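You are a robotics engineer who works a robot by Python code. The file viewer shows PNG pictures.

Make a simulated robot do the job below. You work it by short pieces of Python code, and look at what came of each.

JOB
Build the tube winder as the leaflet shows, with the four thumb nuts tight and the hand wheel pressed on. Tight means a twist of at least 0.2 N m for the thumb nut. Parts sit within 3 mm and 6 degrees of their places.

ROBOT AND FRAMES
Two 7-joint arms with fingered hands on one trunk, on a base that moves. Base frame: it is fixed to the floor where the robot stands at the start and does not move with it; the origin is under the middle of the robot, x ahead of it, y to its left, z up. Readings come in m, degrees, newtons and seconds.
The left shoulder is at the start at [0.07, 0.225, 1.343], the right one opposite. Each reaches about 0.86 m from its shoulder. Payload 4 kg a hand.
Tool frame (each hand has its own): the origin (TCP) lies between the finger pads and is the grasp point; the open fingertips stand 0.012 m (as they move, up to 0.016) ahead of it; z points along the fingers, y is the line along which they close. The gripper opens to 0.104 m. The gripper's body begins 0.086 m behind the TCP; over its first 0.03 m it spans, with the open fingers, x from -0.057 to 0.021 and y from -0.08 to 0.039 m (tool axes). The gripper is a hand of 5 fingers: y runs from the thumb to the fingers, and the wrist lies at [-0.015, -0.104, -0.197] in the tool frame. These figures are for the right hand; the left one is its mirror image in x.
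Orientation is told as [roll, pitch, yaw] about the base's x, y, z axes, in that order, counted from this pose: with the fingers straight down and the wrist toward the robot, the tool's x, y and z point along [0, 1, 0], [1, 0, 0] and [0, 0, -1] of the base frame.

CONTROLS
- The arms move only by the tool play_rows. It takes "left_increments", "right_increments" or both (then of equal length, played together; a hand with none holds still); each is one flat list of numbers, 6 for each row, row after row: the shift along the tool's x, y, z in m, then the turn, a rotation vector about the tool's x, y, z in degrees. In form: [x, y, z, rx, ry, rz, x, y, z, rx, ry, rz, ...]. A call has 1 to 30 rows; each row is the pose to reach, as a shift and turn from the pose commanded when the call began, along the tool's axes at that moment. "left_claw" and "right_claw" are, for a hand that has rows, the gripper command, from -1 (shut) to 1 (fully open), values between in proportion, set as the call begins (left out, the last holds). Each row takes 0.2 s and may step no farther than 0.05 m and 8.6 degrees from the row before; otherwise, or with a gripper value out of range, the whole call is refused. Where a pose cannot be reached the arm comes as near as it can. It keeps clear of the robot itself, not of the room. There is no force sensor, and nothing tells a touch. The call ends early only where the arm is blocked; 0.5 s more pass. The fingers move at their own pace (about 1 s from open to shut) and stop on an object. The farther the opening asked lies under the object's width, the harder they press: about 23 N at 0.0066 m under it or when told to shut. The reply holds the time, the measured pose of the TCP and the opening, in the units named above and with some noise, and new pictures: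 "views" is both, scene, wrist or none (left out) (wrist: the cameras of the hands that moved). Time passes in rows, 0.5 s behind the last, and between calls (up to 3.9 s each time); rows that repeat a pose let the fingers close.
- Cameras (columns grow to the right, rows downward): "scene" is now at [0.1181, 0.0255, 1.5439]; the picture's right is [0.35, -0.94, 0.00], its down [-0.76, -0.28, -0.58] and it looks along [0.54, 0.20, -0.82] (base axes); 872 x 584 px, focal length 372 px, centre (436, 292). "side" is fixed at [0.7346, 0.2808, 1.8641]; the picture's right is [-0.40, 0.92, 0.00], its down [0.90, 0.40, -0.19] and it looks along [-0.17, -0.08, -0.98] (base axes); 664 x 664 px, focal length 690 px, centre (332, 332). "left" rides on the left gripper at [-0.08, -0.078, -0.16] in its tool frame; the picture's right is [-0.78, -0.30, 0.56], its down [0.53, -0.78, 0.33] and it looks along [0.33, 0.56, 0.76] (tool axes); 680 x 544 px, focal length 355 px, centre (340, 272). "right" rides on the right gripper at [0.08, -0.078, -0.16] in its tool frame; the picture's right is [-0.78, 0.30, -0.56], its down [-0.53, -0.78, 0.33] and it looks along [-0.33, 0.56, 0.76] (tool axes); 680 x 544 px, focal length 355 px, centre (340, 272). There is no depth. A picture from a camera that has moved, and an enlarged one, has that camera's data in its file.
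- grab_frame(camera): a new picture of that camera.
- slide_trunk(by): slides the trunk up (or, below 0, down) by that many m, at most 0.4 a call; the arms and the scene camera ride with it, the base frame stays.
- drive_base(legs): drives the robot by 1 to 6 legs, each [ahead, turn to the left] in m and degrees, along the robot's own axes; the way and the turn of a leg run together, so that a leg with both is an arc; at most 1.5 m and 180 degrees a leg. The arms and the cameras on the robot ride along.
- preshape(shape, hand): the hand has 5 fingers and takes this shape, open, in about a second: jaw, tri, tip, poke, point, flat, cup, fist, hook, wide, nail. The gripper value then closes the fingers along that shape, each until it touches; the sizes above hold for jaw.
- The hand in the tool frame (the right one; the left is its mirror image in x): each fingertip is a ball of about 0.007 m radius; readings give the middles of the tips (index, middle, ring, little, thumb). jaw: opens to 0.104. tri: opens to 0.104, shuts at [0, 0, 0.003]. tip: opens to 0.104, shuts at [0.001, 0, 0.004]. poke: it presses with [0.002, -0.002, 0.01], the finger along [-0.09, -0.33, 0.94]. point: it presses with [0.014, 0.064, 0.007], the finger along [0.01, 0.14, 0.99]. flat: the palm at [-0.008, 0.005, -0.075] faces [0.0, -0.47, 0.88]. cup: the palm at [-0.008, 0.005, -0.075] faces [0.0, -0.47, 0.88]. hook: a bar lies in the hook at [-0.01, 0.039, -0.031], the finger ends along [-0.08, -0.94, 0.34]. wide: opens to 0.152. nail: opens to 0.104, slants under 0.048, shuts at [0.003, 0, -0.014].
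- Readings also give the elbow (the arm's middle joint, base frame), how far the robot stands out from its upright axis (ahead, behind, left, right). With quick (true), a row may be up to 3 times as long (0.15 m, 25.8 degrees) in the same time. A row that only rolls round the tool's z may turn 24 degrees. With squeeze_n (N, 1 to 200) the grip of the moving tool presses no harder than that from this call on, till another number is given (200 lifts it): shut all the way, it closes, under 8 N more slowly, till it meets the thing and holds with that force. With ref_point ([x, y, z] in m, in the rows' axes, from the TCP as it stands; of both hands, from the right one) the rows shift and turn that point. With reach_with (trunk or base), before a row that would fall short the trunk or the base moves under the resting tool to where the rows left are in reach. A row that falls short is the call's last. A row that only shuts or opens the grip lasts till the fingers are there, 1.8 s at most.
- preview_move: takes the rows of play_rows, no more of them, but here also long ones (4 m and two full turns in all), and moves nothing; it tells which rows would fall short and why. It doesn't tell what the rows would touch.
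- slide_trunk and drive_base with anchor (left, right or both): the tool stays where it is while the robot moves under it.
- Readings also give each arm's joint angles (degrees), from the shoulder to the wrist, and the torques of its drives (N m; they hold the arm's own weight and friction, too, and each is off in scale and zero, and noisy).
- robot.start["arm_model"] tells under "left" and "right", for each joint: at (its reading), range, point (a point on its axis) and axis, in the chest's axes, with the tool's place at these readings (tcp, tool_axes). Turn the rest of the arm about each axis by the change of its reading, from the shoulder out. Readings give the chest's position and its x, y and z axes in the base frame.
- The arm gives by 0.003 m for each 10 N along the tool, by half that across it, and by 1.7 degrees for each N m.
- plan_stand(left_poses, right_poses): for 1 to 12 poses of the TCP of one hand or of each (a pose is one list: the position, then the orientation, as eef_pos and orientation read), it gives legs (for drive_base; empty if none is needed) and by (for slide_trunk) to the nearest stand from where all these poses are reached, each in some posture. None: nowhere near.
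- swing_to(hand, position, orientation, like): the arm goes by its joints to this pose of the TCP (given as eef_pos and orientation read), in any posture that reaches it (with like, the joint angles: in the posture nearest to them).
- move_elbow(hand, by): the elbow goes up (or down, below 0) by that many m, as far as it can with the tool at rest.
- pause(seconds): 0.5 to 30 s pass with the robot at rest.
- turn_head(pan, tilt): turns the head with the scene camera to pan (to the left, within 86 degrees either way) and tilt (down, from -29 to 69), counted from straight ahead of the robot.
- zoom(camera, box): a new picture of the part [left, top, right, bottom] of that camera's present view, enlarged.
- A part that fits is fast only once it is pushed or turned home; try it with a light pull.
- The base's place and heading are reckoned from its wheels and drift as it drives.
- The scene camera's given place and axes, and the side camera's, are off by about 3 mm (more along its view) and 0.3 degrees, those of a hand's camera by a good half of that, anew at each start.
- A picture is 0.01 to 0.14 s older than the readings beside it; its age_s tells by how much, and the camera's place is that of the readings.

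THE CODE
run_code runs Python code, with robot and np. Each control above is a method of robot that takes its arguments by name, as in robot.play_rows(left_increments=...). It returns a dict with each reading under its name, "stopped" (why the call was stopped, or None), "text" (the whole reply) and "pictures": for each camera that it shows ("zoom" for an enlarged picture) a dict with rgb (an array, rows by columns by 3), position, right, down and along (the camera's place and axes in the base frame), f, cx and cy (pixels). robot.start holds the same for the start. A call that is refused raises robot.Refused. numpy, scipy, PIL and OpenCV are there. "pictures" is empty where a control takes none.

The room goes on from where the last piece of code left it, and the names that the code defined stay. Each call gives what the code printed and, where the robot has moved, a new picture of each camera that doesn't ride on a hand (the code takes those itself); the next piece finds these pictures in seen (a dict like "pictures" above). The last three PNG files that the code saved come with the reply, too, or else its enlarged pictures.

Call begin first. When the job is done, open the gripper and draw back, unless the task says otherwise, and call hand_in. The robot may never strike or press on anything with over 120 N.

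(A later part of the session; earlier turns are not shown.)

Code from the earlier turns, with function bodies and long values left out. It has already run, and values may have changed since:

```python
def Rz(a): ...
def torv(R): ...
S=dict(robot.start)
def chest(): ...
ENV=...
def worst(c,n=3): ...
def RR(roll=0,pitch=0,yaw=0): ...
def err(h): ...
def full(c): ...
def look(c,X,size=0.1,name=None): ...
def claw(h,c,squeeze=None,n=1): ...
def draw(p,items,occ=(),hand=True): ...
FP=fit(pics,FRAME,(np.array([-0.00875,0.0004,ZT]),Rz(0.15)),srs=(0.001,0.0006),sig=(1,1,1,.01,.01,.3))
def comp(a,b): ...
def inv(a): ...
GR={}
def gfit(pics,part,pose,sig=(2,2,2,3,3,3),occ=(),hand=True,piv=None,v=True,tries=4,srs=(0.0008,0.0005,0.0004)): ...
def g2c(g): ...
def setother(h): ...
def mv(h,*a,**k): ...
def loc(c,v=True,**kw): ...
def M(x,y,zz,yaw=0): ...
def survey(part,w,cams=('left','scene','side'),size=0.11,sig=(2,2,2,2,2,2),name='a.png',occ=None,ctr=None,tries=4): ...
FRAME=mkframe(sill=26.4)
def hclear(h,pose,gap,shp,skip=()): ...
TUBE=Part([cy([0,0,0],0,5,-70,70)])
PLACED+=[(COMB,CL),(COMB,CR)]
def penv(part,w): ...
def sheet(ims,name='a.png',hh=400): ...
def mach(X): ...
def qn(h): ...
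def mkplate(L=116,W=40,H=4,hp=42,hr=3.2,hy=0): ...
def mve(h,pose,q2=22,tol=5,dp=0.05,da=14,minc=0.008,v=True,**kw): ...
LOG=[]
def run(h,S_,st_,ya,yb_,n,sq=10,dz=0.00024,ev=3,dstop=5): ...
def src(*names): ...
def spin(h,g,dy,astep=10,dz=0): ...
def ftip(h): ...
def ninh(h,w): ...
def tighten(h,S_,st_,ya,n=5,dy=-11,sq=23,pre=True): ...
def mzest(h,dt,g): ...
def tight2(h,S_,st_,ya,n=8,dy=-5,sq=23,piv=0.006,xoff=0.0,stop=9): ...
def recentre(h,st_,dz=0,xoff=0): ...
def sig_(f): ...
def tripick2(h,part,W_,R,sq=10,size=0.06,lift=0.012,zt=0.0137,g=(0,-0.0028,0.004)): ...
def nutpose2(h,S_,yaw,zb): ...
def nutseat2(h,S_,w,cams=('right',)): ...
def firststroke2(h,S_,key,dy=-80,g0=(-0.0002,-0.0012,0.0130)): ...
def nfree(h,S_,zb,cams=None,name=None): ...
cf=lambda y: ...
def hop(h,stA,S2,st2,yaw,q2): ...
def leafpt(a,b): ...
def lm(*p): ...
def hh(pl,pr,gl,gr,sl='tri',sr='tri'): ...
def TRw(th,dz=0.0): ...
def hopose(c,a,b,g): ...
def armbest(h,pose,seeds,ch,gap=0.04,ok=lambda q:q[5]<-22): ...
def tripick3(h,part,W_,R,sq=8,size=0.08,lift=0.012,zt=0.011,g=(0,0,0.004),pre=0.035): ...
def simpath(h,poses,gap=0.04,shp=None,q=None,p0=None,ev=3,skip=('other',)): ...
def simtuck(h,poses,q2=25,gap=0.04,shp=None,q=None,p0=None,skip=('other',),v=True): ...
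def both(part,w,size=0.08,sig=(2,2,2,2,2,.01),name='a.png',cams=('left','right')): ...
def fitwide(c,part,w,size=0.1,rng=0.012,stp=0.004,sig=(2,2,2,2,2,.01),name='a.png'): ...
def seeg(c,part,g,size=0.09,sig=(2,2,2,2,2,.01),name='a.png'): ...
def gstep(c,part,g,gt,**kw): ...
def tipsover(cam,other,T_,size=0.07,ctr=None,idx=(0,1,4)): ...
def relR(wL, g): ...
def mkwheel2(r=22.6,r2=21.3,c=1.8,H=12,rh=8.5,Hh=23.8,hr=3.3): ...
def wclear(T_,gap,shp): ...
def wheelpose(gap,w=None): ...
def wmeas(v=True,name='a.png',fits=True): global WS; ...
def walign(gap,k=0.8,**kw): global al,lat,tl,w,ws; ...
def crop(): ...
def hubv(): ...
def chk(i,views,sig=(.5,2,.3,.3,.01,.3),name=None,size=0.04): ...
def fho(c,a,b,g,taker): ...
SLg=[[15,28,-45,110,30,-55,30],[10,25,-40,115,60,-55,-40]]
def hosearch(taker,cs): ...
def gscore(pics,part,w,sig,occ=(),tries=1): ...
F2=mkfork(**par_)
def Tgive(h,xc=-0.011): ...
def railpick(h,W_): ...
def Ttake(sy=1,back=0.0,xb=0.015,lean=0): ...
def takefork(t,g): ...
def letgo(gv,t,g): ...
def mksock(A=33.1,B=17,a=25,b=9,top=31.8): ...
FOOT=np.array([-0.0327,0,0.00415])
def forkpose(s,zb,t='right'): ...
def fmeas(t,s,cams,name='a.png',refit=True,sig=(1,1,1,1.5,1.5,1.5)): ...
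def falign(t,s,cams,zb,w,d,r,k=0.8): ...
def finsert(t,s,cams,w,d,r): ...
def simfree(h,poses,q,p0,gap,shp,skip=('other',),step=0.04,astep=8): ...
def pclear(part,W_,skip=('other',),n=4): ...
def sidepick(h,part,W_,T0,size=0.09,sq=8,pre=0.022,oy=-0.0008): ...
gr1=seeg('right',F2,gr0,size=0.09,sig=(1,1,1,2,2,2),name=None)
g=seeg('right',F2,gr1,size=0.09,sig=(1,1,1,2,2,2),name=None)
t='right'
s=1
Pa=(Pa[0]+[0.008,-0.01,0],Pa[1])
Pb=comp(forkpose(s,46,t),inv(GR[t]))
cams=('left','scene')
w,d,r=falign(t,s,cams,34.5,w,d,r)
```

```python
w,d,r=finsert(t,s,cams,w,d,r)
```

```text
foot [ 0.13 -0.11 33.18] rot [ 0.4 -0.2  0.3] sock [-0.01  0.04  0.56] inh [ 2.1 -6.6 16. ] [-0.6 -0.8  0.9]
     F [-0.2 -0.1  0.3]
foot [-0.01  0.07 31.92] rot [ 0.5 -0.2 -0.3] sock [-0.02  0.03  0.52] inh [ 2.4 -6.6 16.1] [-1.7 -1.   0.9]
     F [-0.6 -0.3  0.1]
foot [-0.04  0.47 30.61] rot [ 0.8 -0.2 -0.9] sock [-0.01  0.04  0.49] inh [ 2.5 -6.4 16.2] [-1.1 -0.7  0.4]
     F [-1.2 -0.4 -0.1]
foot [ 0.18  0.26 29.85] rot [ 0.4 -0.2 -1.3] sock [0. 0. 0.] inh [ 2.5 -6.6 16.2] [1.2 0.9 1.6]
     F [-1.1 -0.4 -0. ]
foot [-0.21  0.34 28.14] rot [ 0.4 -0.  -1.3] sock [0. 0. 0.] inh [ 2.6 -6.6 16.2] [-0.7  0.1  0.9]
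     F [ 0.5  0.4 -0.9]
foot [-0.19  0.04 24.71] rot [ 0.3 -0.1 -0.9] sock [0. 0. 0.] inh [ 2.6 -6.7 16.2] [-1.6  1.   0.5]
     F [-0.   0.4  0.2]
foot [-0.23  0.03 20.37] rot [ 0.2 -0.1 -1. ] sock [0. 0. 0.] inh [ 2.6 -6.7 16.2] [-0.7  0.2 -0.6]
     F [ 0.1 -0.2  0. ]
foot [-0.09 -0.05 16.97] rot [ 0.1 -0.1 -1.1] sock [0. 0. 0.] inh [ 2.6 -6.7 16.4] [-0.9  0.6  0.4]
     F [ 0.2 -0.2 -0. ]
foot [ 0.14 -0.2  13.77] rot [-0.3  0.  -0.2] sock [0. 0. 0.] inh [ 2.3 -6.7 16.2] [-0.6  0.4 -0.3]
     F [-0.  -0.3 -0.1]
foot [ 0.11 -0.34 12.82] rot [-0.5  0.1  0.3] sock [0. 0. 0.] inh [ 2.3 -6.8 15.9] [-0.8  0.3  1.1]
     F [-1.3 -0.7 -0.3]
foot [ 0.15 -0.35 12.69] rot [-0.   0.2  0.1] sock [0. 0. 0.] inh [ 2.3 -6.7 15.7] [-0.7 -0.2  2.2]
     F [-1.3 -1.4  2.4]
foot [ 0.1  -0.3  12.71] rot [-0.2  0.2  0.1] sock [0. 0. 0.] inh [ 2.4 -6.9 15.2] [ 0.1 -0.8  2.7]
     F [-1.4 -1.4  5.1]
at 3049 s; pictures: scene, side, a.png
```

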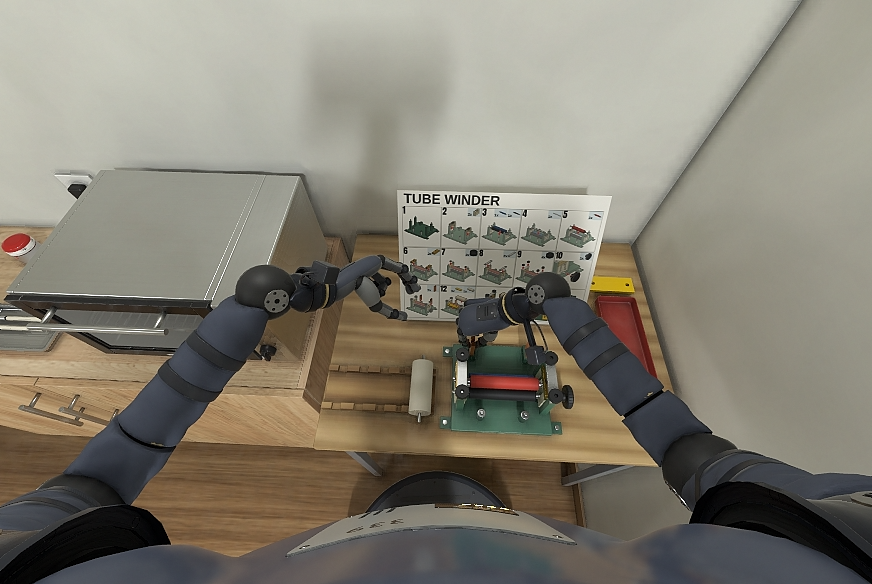

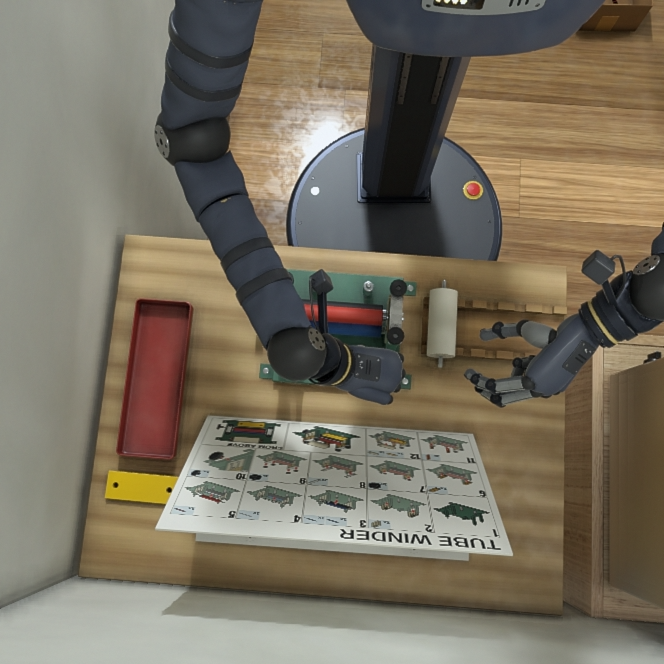

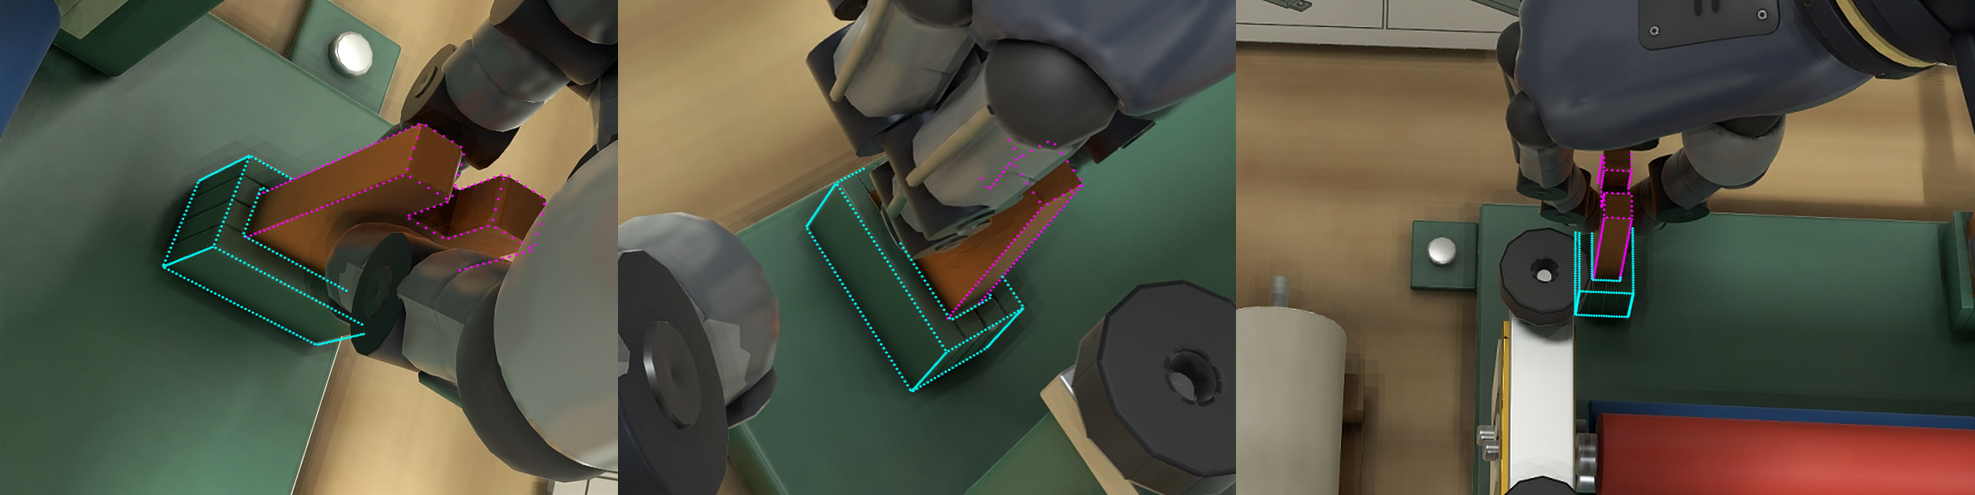

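```python
h='right'
mv(h,d=[0,0,0.0015],free=False,check=False,v=False)
print(claw(h,g2c(0.026),n=4),err(h))
mv(h,d=[0,0,0.012],free=False,check=False,v=False,step=0.004)
mv(h,d=[0.003,0,0.045],free=False,check=False,v=False,step=0.015)
WF2=survey(F2,w,cams=('left','right','scene'),size=0.1,sig=(1,1,1,2,2,2))
print(mach(WF2[0]+WF2[1]@FOOT),torv(WF2[1]@forkpose(1,0)[1].T))
PLACED.append((F2,WF2));ENV['forkL']=penv(F2,WF2)
mve(h,(np.array([0.06,-0.1,1.0]),RR(0,0,70)),q2=22)
def zm(c,box):return robot.zoom(camera=c,box=box)['pictures']['zoom']
from PIL import Image
ims=[zm('scene',[398,278,480,322])['rgb'],zm('scene',[470,278,590,326])['rgb']]
Image.fromarray(np.vstack([np.array(Image.fromarray(i).resize((1100,int(1100*i.shape[0]/i.shape[1])))) for i in ims])).save('b.png')
```

```text
0.0245 (array([-0.3,  0.7,  0.6]), array([0.13, 0.03, 0.23]))
gfit [ 73.2  56.8 803.8] [-162.39  -89.82   72.9 ] scores [0.76, 0.76, 0.76, 0.75] final 0.73
[81.9 59.9 13. ] [-0.1732  0.0564  0.2707]
right [ 0.06   -0.1001  1.0001] [ 0.  0. 70.] q [   5.   22.   10.  118.   58. -103.  -49.] (0.064, 'torso', 'up3') [(0.1159, 'NutRB', 26), (0.1207, 'postR', 26)] err [-0.3  0.   1. ]
at 3061 s; pictures: scene, side, a.png, b.png
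```

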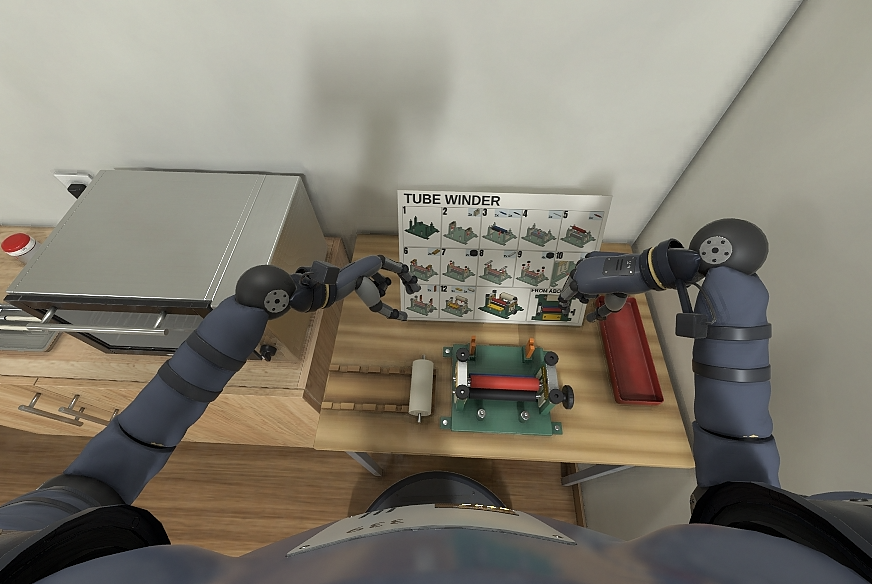

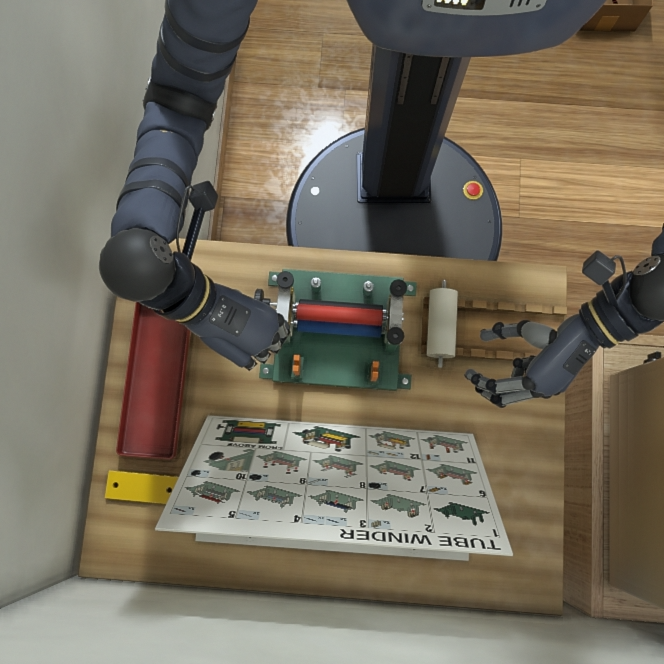

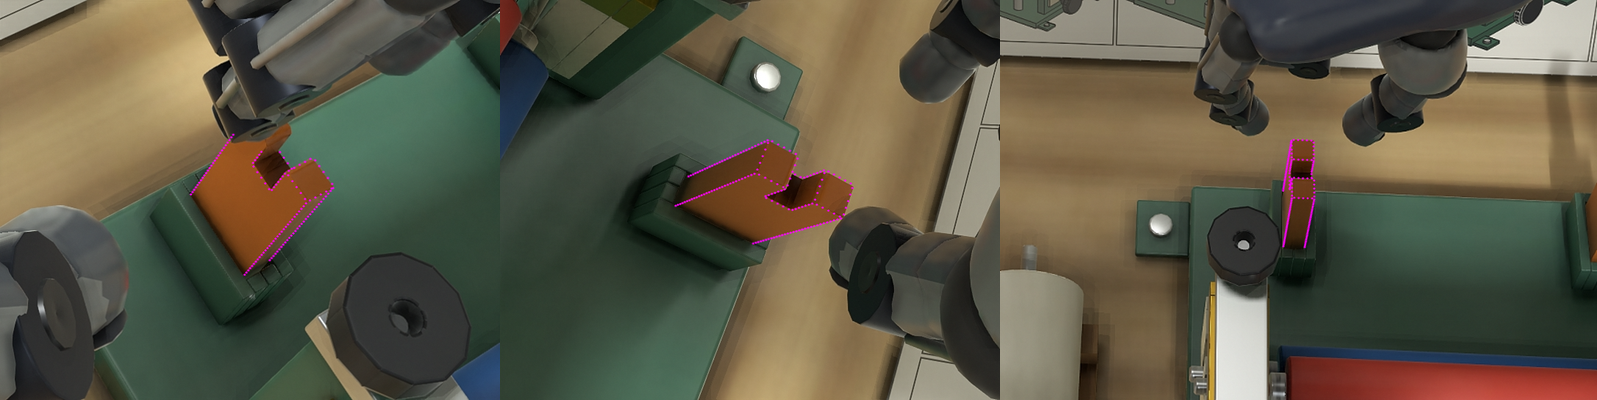

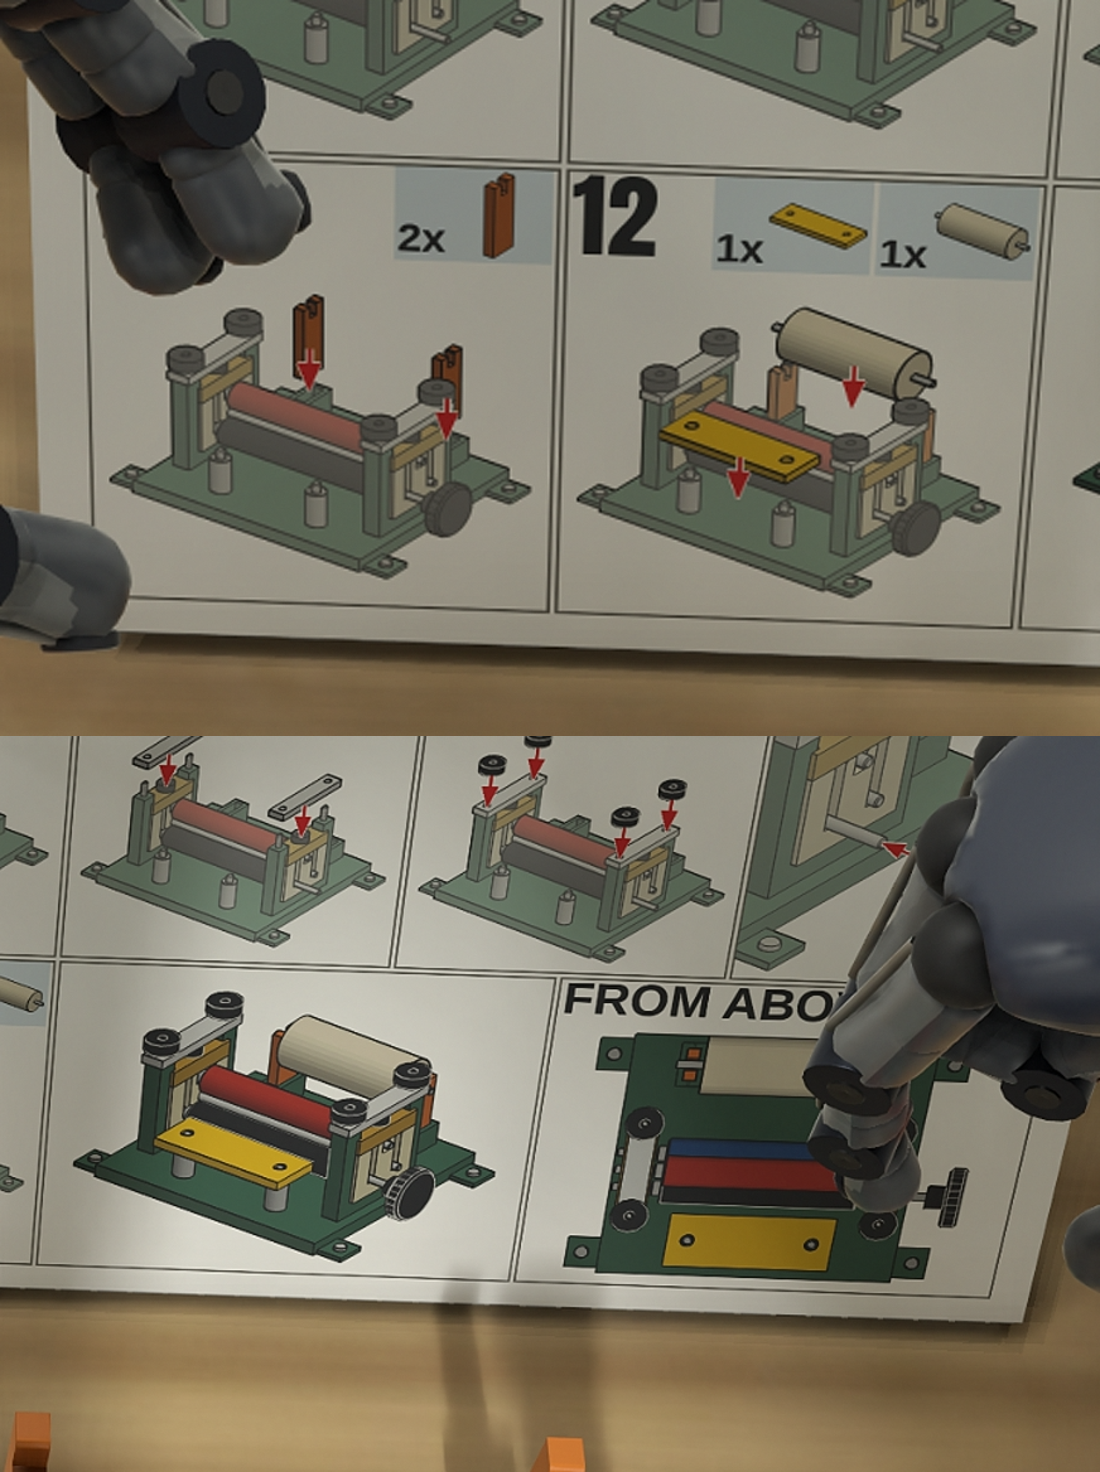

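```python
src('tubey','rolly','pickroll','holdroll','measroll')
print(mach(PLACED[4][1][0]),TUBE.X.min(0),TUBE.X.max(0))
def campos(h,P_):
    sx=-1 if h=='left' else 1
    return P_[0]+P_[1]@np.array([sx*0.08,-0.078,-0.16]),P_[1]@np.array([-sx*0.33,0.56,0.76])
for P_ in[(np.array([-0.06,0.03,0.90]),RR(0,-25,-20)),(np.array([-0.08,0.0,0.87]),RR(0,-30,-20)),(np.array([-0.10,0.02,0.86]),RR(0,-35,-20))]:
    setother('left');print(campos('left',P_),worst(hclear('left',P_,0.04,'tri'),2),armbest('left',P_,[qn('left')]+SLg,chest()))
```

```text
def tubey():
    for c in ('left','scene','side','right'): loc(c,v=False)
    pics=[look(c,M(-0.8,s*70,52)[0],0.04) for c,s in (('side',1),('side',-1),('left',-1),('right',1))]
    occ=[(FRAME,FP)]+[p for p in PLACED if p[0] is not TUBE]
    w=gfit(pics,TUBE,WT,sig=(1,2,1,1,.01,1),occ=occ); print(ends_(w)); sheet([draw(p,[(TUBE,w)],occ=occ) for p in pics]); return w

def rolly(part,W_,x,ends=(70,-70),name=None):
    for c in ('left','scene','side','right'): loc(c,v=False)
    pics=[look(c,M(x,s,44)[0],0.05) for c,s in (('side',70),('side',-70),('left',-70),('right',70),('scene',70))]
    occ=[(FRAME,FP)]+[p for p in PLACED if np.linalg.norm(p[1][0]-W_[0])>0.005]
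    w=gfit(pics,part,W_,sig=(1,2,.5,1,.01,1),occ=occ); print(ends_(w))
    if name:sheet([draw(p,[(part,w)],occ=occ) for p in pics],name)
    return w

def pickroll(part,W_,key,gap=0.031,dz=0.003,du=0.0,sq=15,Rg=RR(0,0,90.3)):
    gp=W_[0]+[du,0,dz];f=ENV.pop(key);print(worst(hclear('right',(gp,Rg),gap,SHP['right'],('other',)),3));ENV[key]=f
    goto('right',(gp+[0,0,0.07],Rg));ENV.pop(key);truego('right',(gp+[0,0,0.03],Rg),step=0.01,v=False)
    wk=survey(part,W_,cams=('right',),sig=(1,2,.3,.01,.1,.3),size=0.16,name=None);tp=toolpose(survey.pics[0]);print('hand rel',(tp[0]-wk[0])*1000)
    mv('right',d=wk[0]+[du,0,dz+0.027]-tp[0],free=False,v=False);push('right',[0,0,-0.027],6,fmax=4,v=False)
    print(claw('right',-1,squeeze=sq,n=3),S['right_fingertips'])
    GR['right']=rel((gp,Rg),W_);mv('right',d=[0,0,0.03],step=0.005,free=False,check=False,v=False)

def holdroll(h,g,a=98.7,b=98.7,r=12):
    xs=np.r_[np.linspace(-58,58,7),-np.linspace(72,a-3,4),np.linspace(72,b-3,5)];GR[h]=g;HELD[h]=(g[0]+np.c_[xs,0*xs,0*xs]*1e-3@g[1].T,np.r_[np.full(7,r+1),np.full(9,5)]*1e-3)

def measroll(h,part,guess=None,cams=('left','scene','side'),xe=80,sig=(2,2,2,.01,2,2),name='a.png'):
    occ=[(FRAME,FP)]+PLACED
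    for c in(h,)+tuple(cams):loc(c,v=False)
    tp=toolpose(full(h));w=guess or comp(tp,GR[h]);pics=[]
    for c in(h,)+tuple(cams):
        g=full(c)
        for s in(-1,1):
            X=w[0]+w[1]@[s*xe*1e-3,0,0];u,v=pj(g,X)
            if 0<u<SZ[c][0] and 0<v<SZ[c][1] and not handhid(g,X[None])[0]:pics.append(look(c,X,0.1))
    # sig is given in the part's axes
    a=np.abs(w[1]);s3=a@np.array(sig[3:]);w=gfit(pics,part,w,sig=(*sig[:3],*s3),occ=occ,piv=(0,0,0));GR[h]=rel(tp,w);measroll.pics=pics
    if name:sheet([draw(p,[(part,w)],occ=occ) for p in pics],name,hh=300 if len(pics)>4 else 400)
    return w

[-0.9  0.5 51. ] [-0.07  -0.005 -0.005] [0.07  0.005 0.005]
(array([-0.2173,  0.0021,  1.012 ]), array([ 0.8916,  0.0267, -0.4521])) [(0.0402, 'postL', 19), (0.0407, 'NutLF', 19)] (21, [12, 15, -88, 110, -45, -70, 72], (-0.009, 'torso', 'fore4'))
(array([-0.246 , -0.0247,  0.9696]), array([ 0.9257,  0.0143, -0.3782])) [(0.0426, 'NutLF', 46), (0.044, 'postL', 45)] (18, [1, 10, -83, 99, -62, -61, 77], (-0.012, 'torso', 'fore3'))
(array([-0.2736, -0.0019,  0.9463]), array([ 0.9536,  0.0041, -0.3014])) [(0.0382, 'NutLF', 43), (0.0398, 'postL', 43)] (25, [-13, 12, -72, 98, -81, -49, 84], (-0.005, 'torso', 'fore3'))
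at 3061 s; pictures: none, as the robot has not moved
```

```python
for c_ in('left','right','scene','side'):loc(c_,v=False)
views=[('left',(-0.8,68,51)),('left',(-0.8,-66,51)),('right',(-0.8,-68,51)),('right',(-0.8,66,51)),('scene',(-0.8,-66,51)),('scene',(-0.8,66,51))]
pics=[look(c_,M(*x_)[0],0.06) for c_,x_ in views]
occ=[(FRAME,FP)]+[q_ for k,q_ in enumerate(PLACED) if k!=4]
sheet([draw(p_,[PLACED[4]],occ=occ) for p_ in pics[:3]],'a.png',480);sheet([draw(p_,[PLACED[4]],occ=occ) for p_ in pics[3:]],'b.png',480)
```

```text
at 3061 s; pictures: a.png, b.png
```

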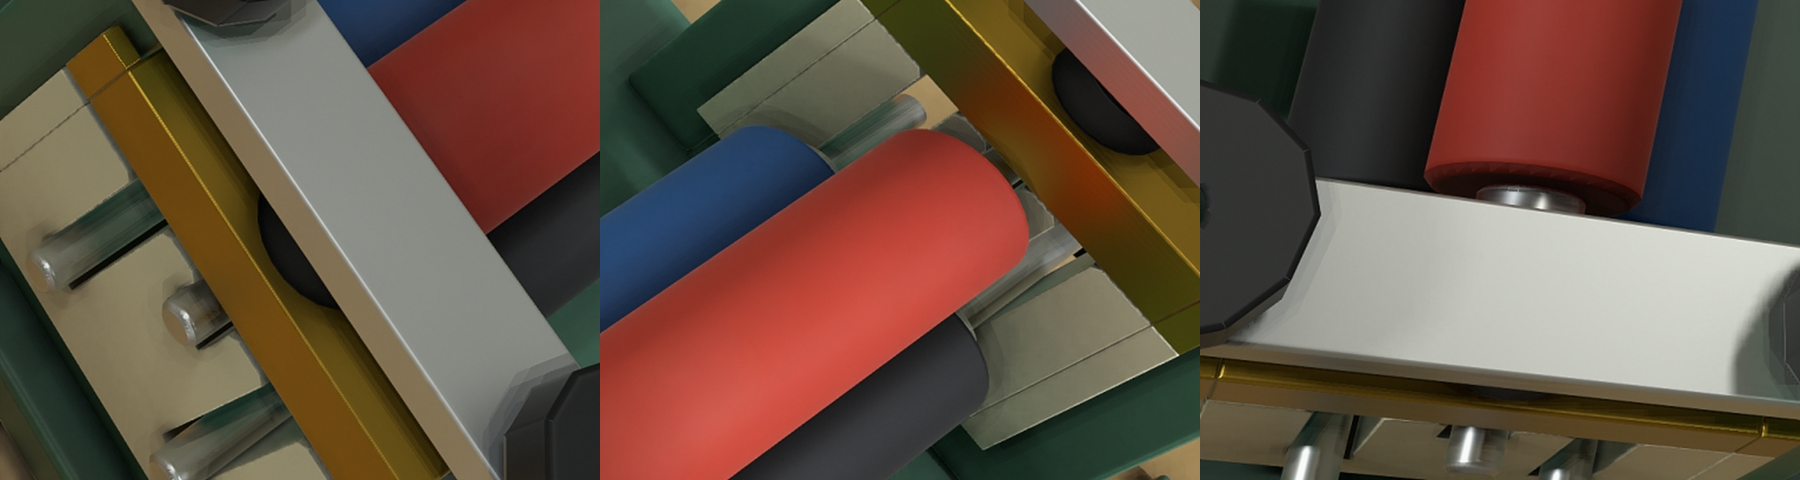

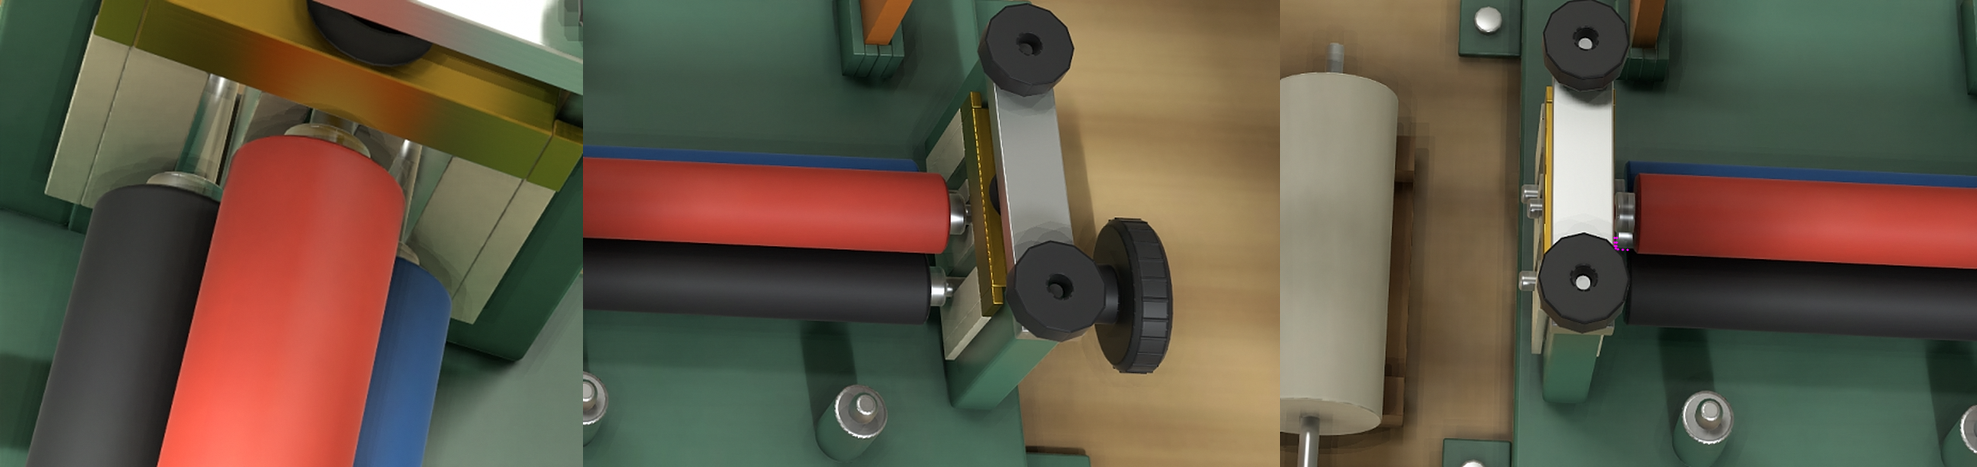

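```python
h='right';setother(h)
Pv=(np.array([-0.075,0.0,0.875]),RR(0,-45,78));print(campos(h,Pv))
print(simtuck(h,[(np.array([-0.03,-0.02,0.97]),RR(0,-30,75)),Pv],q2=24,gap=0.026,skip=()))
```

```text
(array([-0.1882, -0.148 ,  0.933 ]), array([ 0.5168,  0.8444, -0.1414]))
[ 0.03  -0.073  0.99 ] [-5, 23, 11, 121, 68, -92, -52]  (0.051, 'torso') (0.066, 'torso') [(0.1012, 'NutRB', 19)]
[-0.    -0.047  0.98 ] [-15, 24, 11, 123, 77, -81, -60]  (0.053, 'torso') (0.068, 'torso') [(0.0913, 'NutRB', 19)]
[-0.03 -0.02  0.97] [-23, 24, 9, 122, 88, -71, -71]  (0.054, 'torso') (0.065, 'rwall') [(0.0826, 'NutRF', 19)]
[-0.045 -0.013  0.938] [-26, 24, 7, 115, 95, -68, -83]  (0.061, 'torso') (0.066, 'rwall') [(0.0541, 'NutRF', 17)]
[-0.06  -0.007  0.907] [-27, 23, 4, 107, 103, -67, -96]  (0.059, 'torso') (0.066, 'torso') [(0.0334, 'NutRF', 17)]
[-0.075  0.     0.875] [-27, 25, -2, 98, 113, -66, -109]  (0.058, 'torso') (0.062, 'rwall') [(0.0257, 'postR', 15)]
(0.0257, 21.35072972661817, array([ -26.7657,   25.1346,   -2.0101,   98.0347,  112.8141,  -66.2141, -108.6572]))
at 3061 s; pictures: none, as the robot has not moved
```

```python
mve(h,(np.array([-0.03,-0.02,0.97]),RR(0,-30,75)),q2=22,dp=0.03,da=8)
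mve(h,Pv,q2=22,dp=0.025,da=6)
loc(h);pics=[look(h,M(*x_)[0],0.06) for x_ in((-0.8,66,51),(-0.8,-66,51))]
occ=[(FRAME,FP)]+[q_ for k,q_ in enumerate(PLACED) if k!=4]
sheet([draw(p_,[PLACED[4]],occ=occ) for p_ in pics]+[full(h)['rgb']],'a.png',520)
```

```text
right [-0.0299 -0.0199  0.9701] [  0. -30.  75.] q [-23.  21.  11. 122.  86. -74. -71.] (0.061, 'torso', 'up3') [(0.0831, 'NutRF', 19), (0.0877, 'postR', 19)] err [-0.3 -0.8  0.1]
right [-0.075  -0.      0.8752] [  0. -45.  78.] q [ -26.   18.    5.   98.  105.  -74. -106.] (0.051, 'torso', 'up3') [(0.0257, 'postR', 15), (0.0263, 'NutRF', 15)] err [ 0.4 -0.2  1.4]
loc right n 5 edges 478 d [-0.28 -0.63 -0.97  0.05  0.04 -0.04]
at 3072 s; pictures: scene, side, a.png
```

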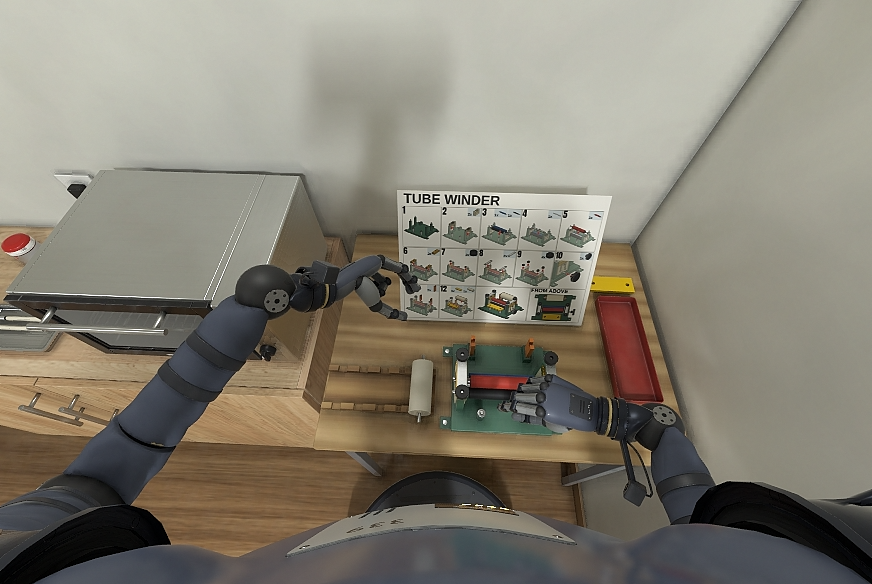

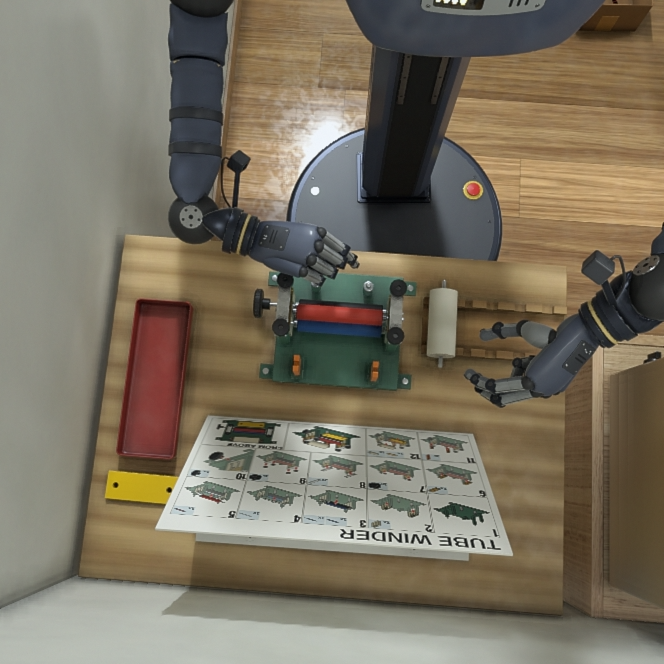

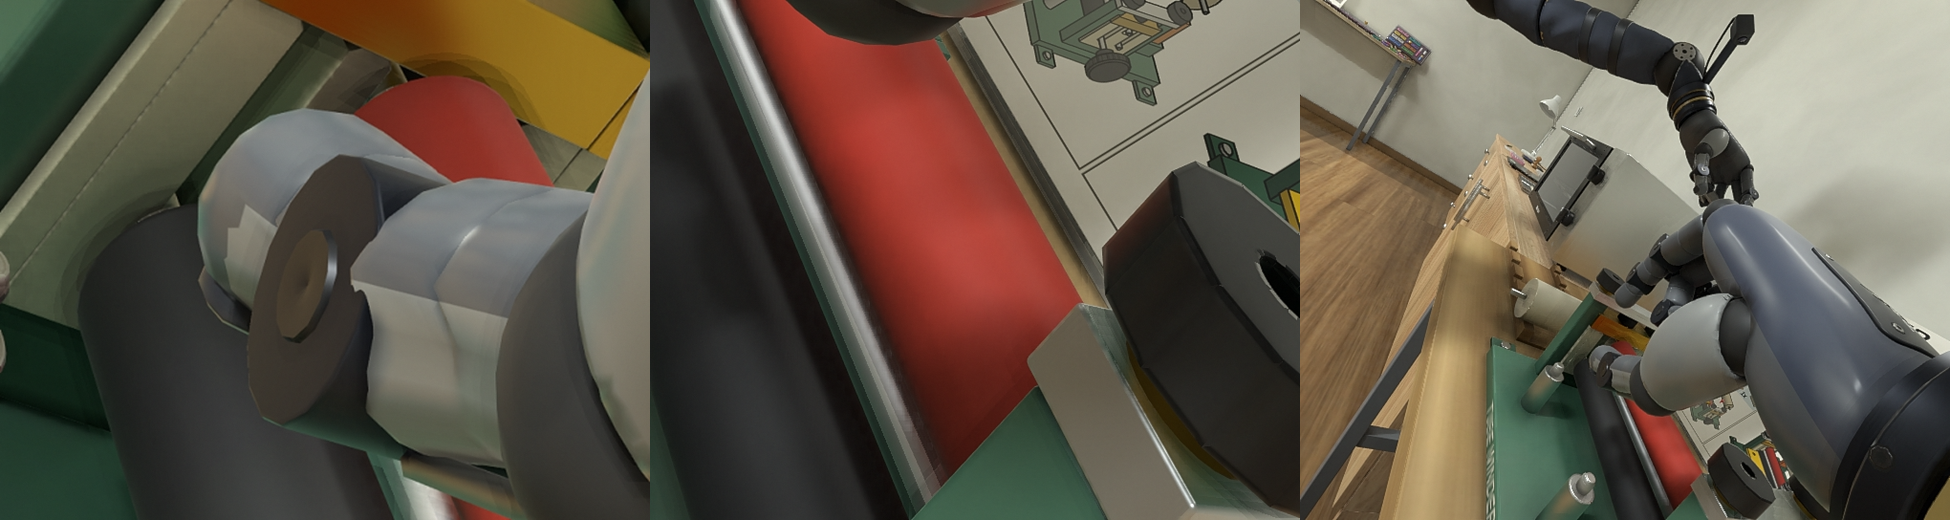

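```python
Pv2=(np.array([-0.085,0.075,0.905]),RR(0,-42,72))
mn=simtuck(h,[(Pv[0]+[-0.005,0.01,0.025],Pv[1]),Pv2],q2=22,gap=0.026,skip=())[0]
if mn>0.015:
    mve(h,(Pv[0]+[-0.005,0.01,0.025],Pv[1]),q2=22);mve(h,Pv2,q2=22,dp=0.03)
    loc(h);pics=[look(h,M(*x_)[0],0.045) for x_ in((-0.8,66,51),)]
    sheet([draw(p_,[PLACED[4]],occ=occ) for p_ in pics]+[pics[0]['rgb'],full(h)['rgb']],'a.png',520)
```

```text
[-0.08  0.01  0.9 ] [-29, 23, 1, 105, 108, -67, -103]  (0.05, 'torso') (0.064, 'torso') [(0.0454, 'NutRF', 15)]
[-0.082  0.042  0.903] [-31, 22, -5, 109, 105, -57, -101]  (0.056, 'torso') (0.062, 'torso') [(0.0415, 'NutLF', 26)]
[-0.085  0.075  0.905] [-31, 22, -11, 113, 100, -48, -97]  (0.054, 'torso') (0.061, 'torso') [(0.0318, 'NutLF', 19)]
right [-0.0801  0.01    0.9001] [  0. -45.  78.] q [ -29.   18.    5.  105.  104.  -72. -101.] (0.051, 'torso', 'up3') [(0.0456, 'NutRF', 15), (0.0464, 'postR', 15)] err [-0.9 -0.   1.2]
right [-0.0852  0.0749  0.9052] [  0. -42.  72.] q [-32.  17.  -6. 113.  96. -54. -96.] (0.049, 'torso', 'up3') [(0.032, 'NutLF', 19), (0.0325, 'postL', 19)] err [-1.9 -1.   1.3]
loc right n 11 edges 271 d [ 0.4  -0.53 -1.48  0.01  0.21 -0.05]
at 3076 s; pictures: scene, side, a.png
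```

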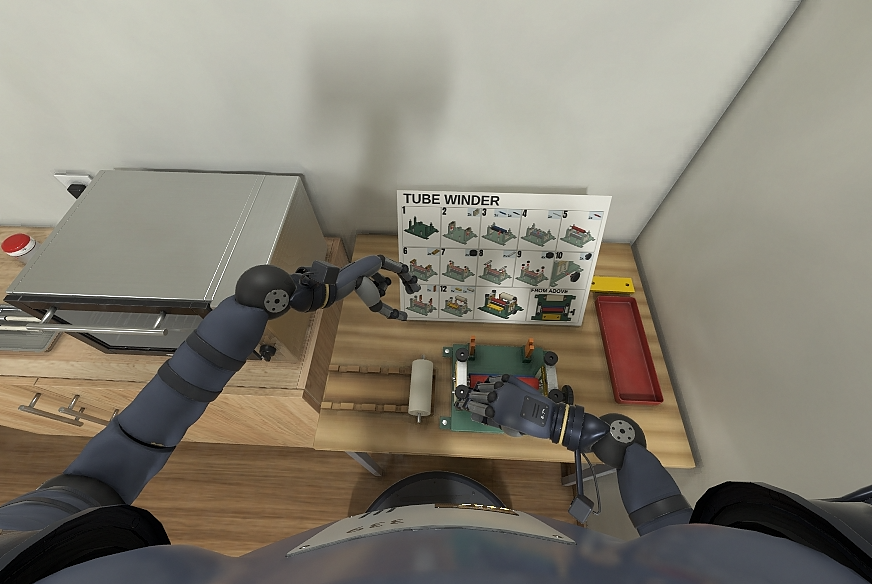

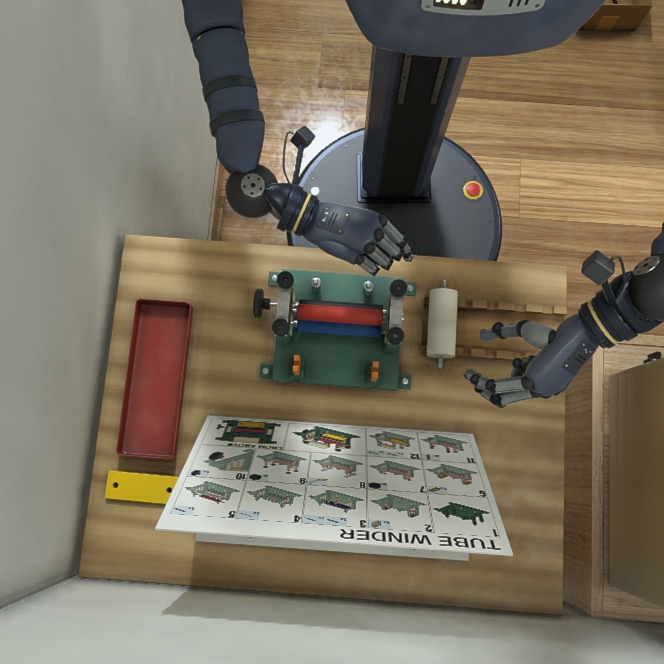

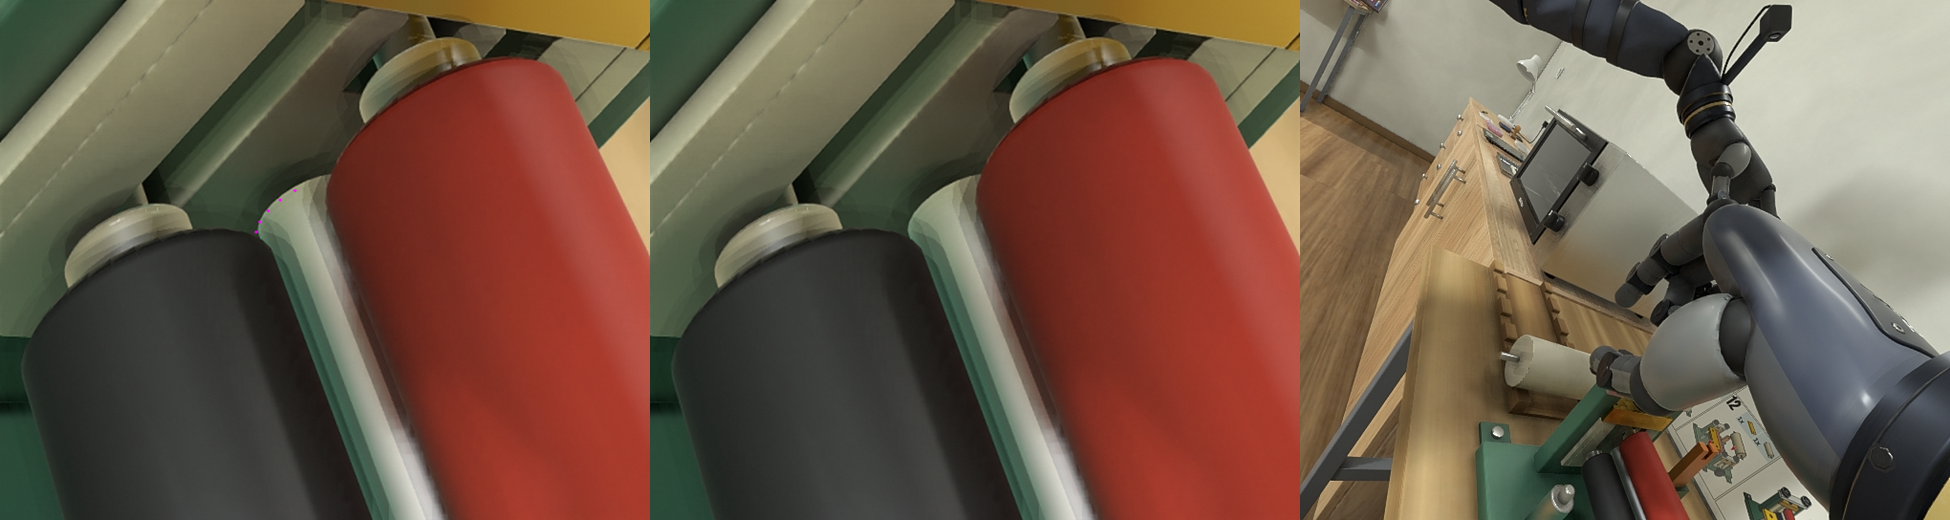

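```python
mve(h,(np.array([-0.03,0.03,0.97]),RR(0,-25,72)),q2=22,dp=0.03,da=8)
mve(h,(np.array([0.05,0.0,0.98]),RR(0,0,50)),q2=22,dp=0.03,da=8)
for c_ in('scene','side'):loc(c_,v=False)
pics=[look(c_,np.array([0.265,-0.279,0.76]),0.2) for c_ in('scene','side')]
YP=mkplate(112,40,4);Wy=(np.array([0.274,-0.279,0.758]),Rz(90))
Wy=gfit(pics,YP,Wy,sig=(3,3,.01,.01,.01,3),occ=[],tries=5)
sheet([draw(p_,[(YP,Wy)]) for p_ in pics],'a.png',600)
```

```text
right [-0.03    0.0299  0.9699] [ -0. -25.  72.] q [-21.  24.  -2. 128.  71. -64. -57.] (0.067, 'torso', 'up3') [(0.0943, 'NutLF', 19), (0.0987, 'postL', 26)] err [ 0.4 -0.7 -1.3]
right [0.0501 0.     0.98  ] [ 0.  0. 50.] q [  1.  20. -11. 127.  36. -87. -18.] (0.056, 'torso', 'up3') [(0.1092, 'NutRB', 19), (0.1112, 'NutLB', 26)] err [ 0.5  0.2 -0. ]
gfit [ 276.6 -284.4  758. ] [-0.   -0.   89.33] scores [0.61, 0.61, 0.61, 0.6, 0.47] final 0.58
at 3086 s; pictures: scene, side, a.png
```

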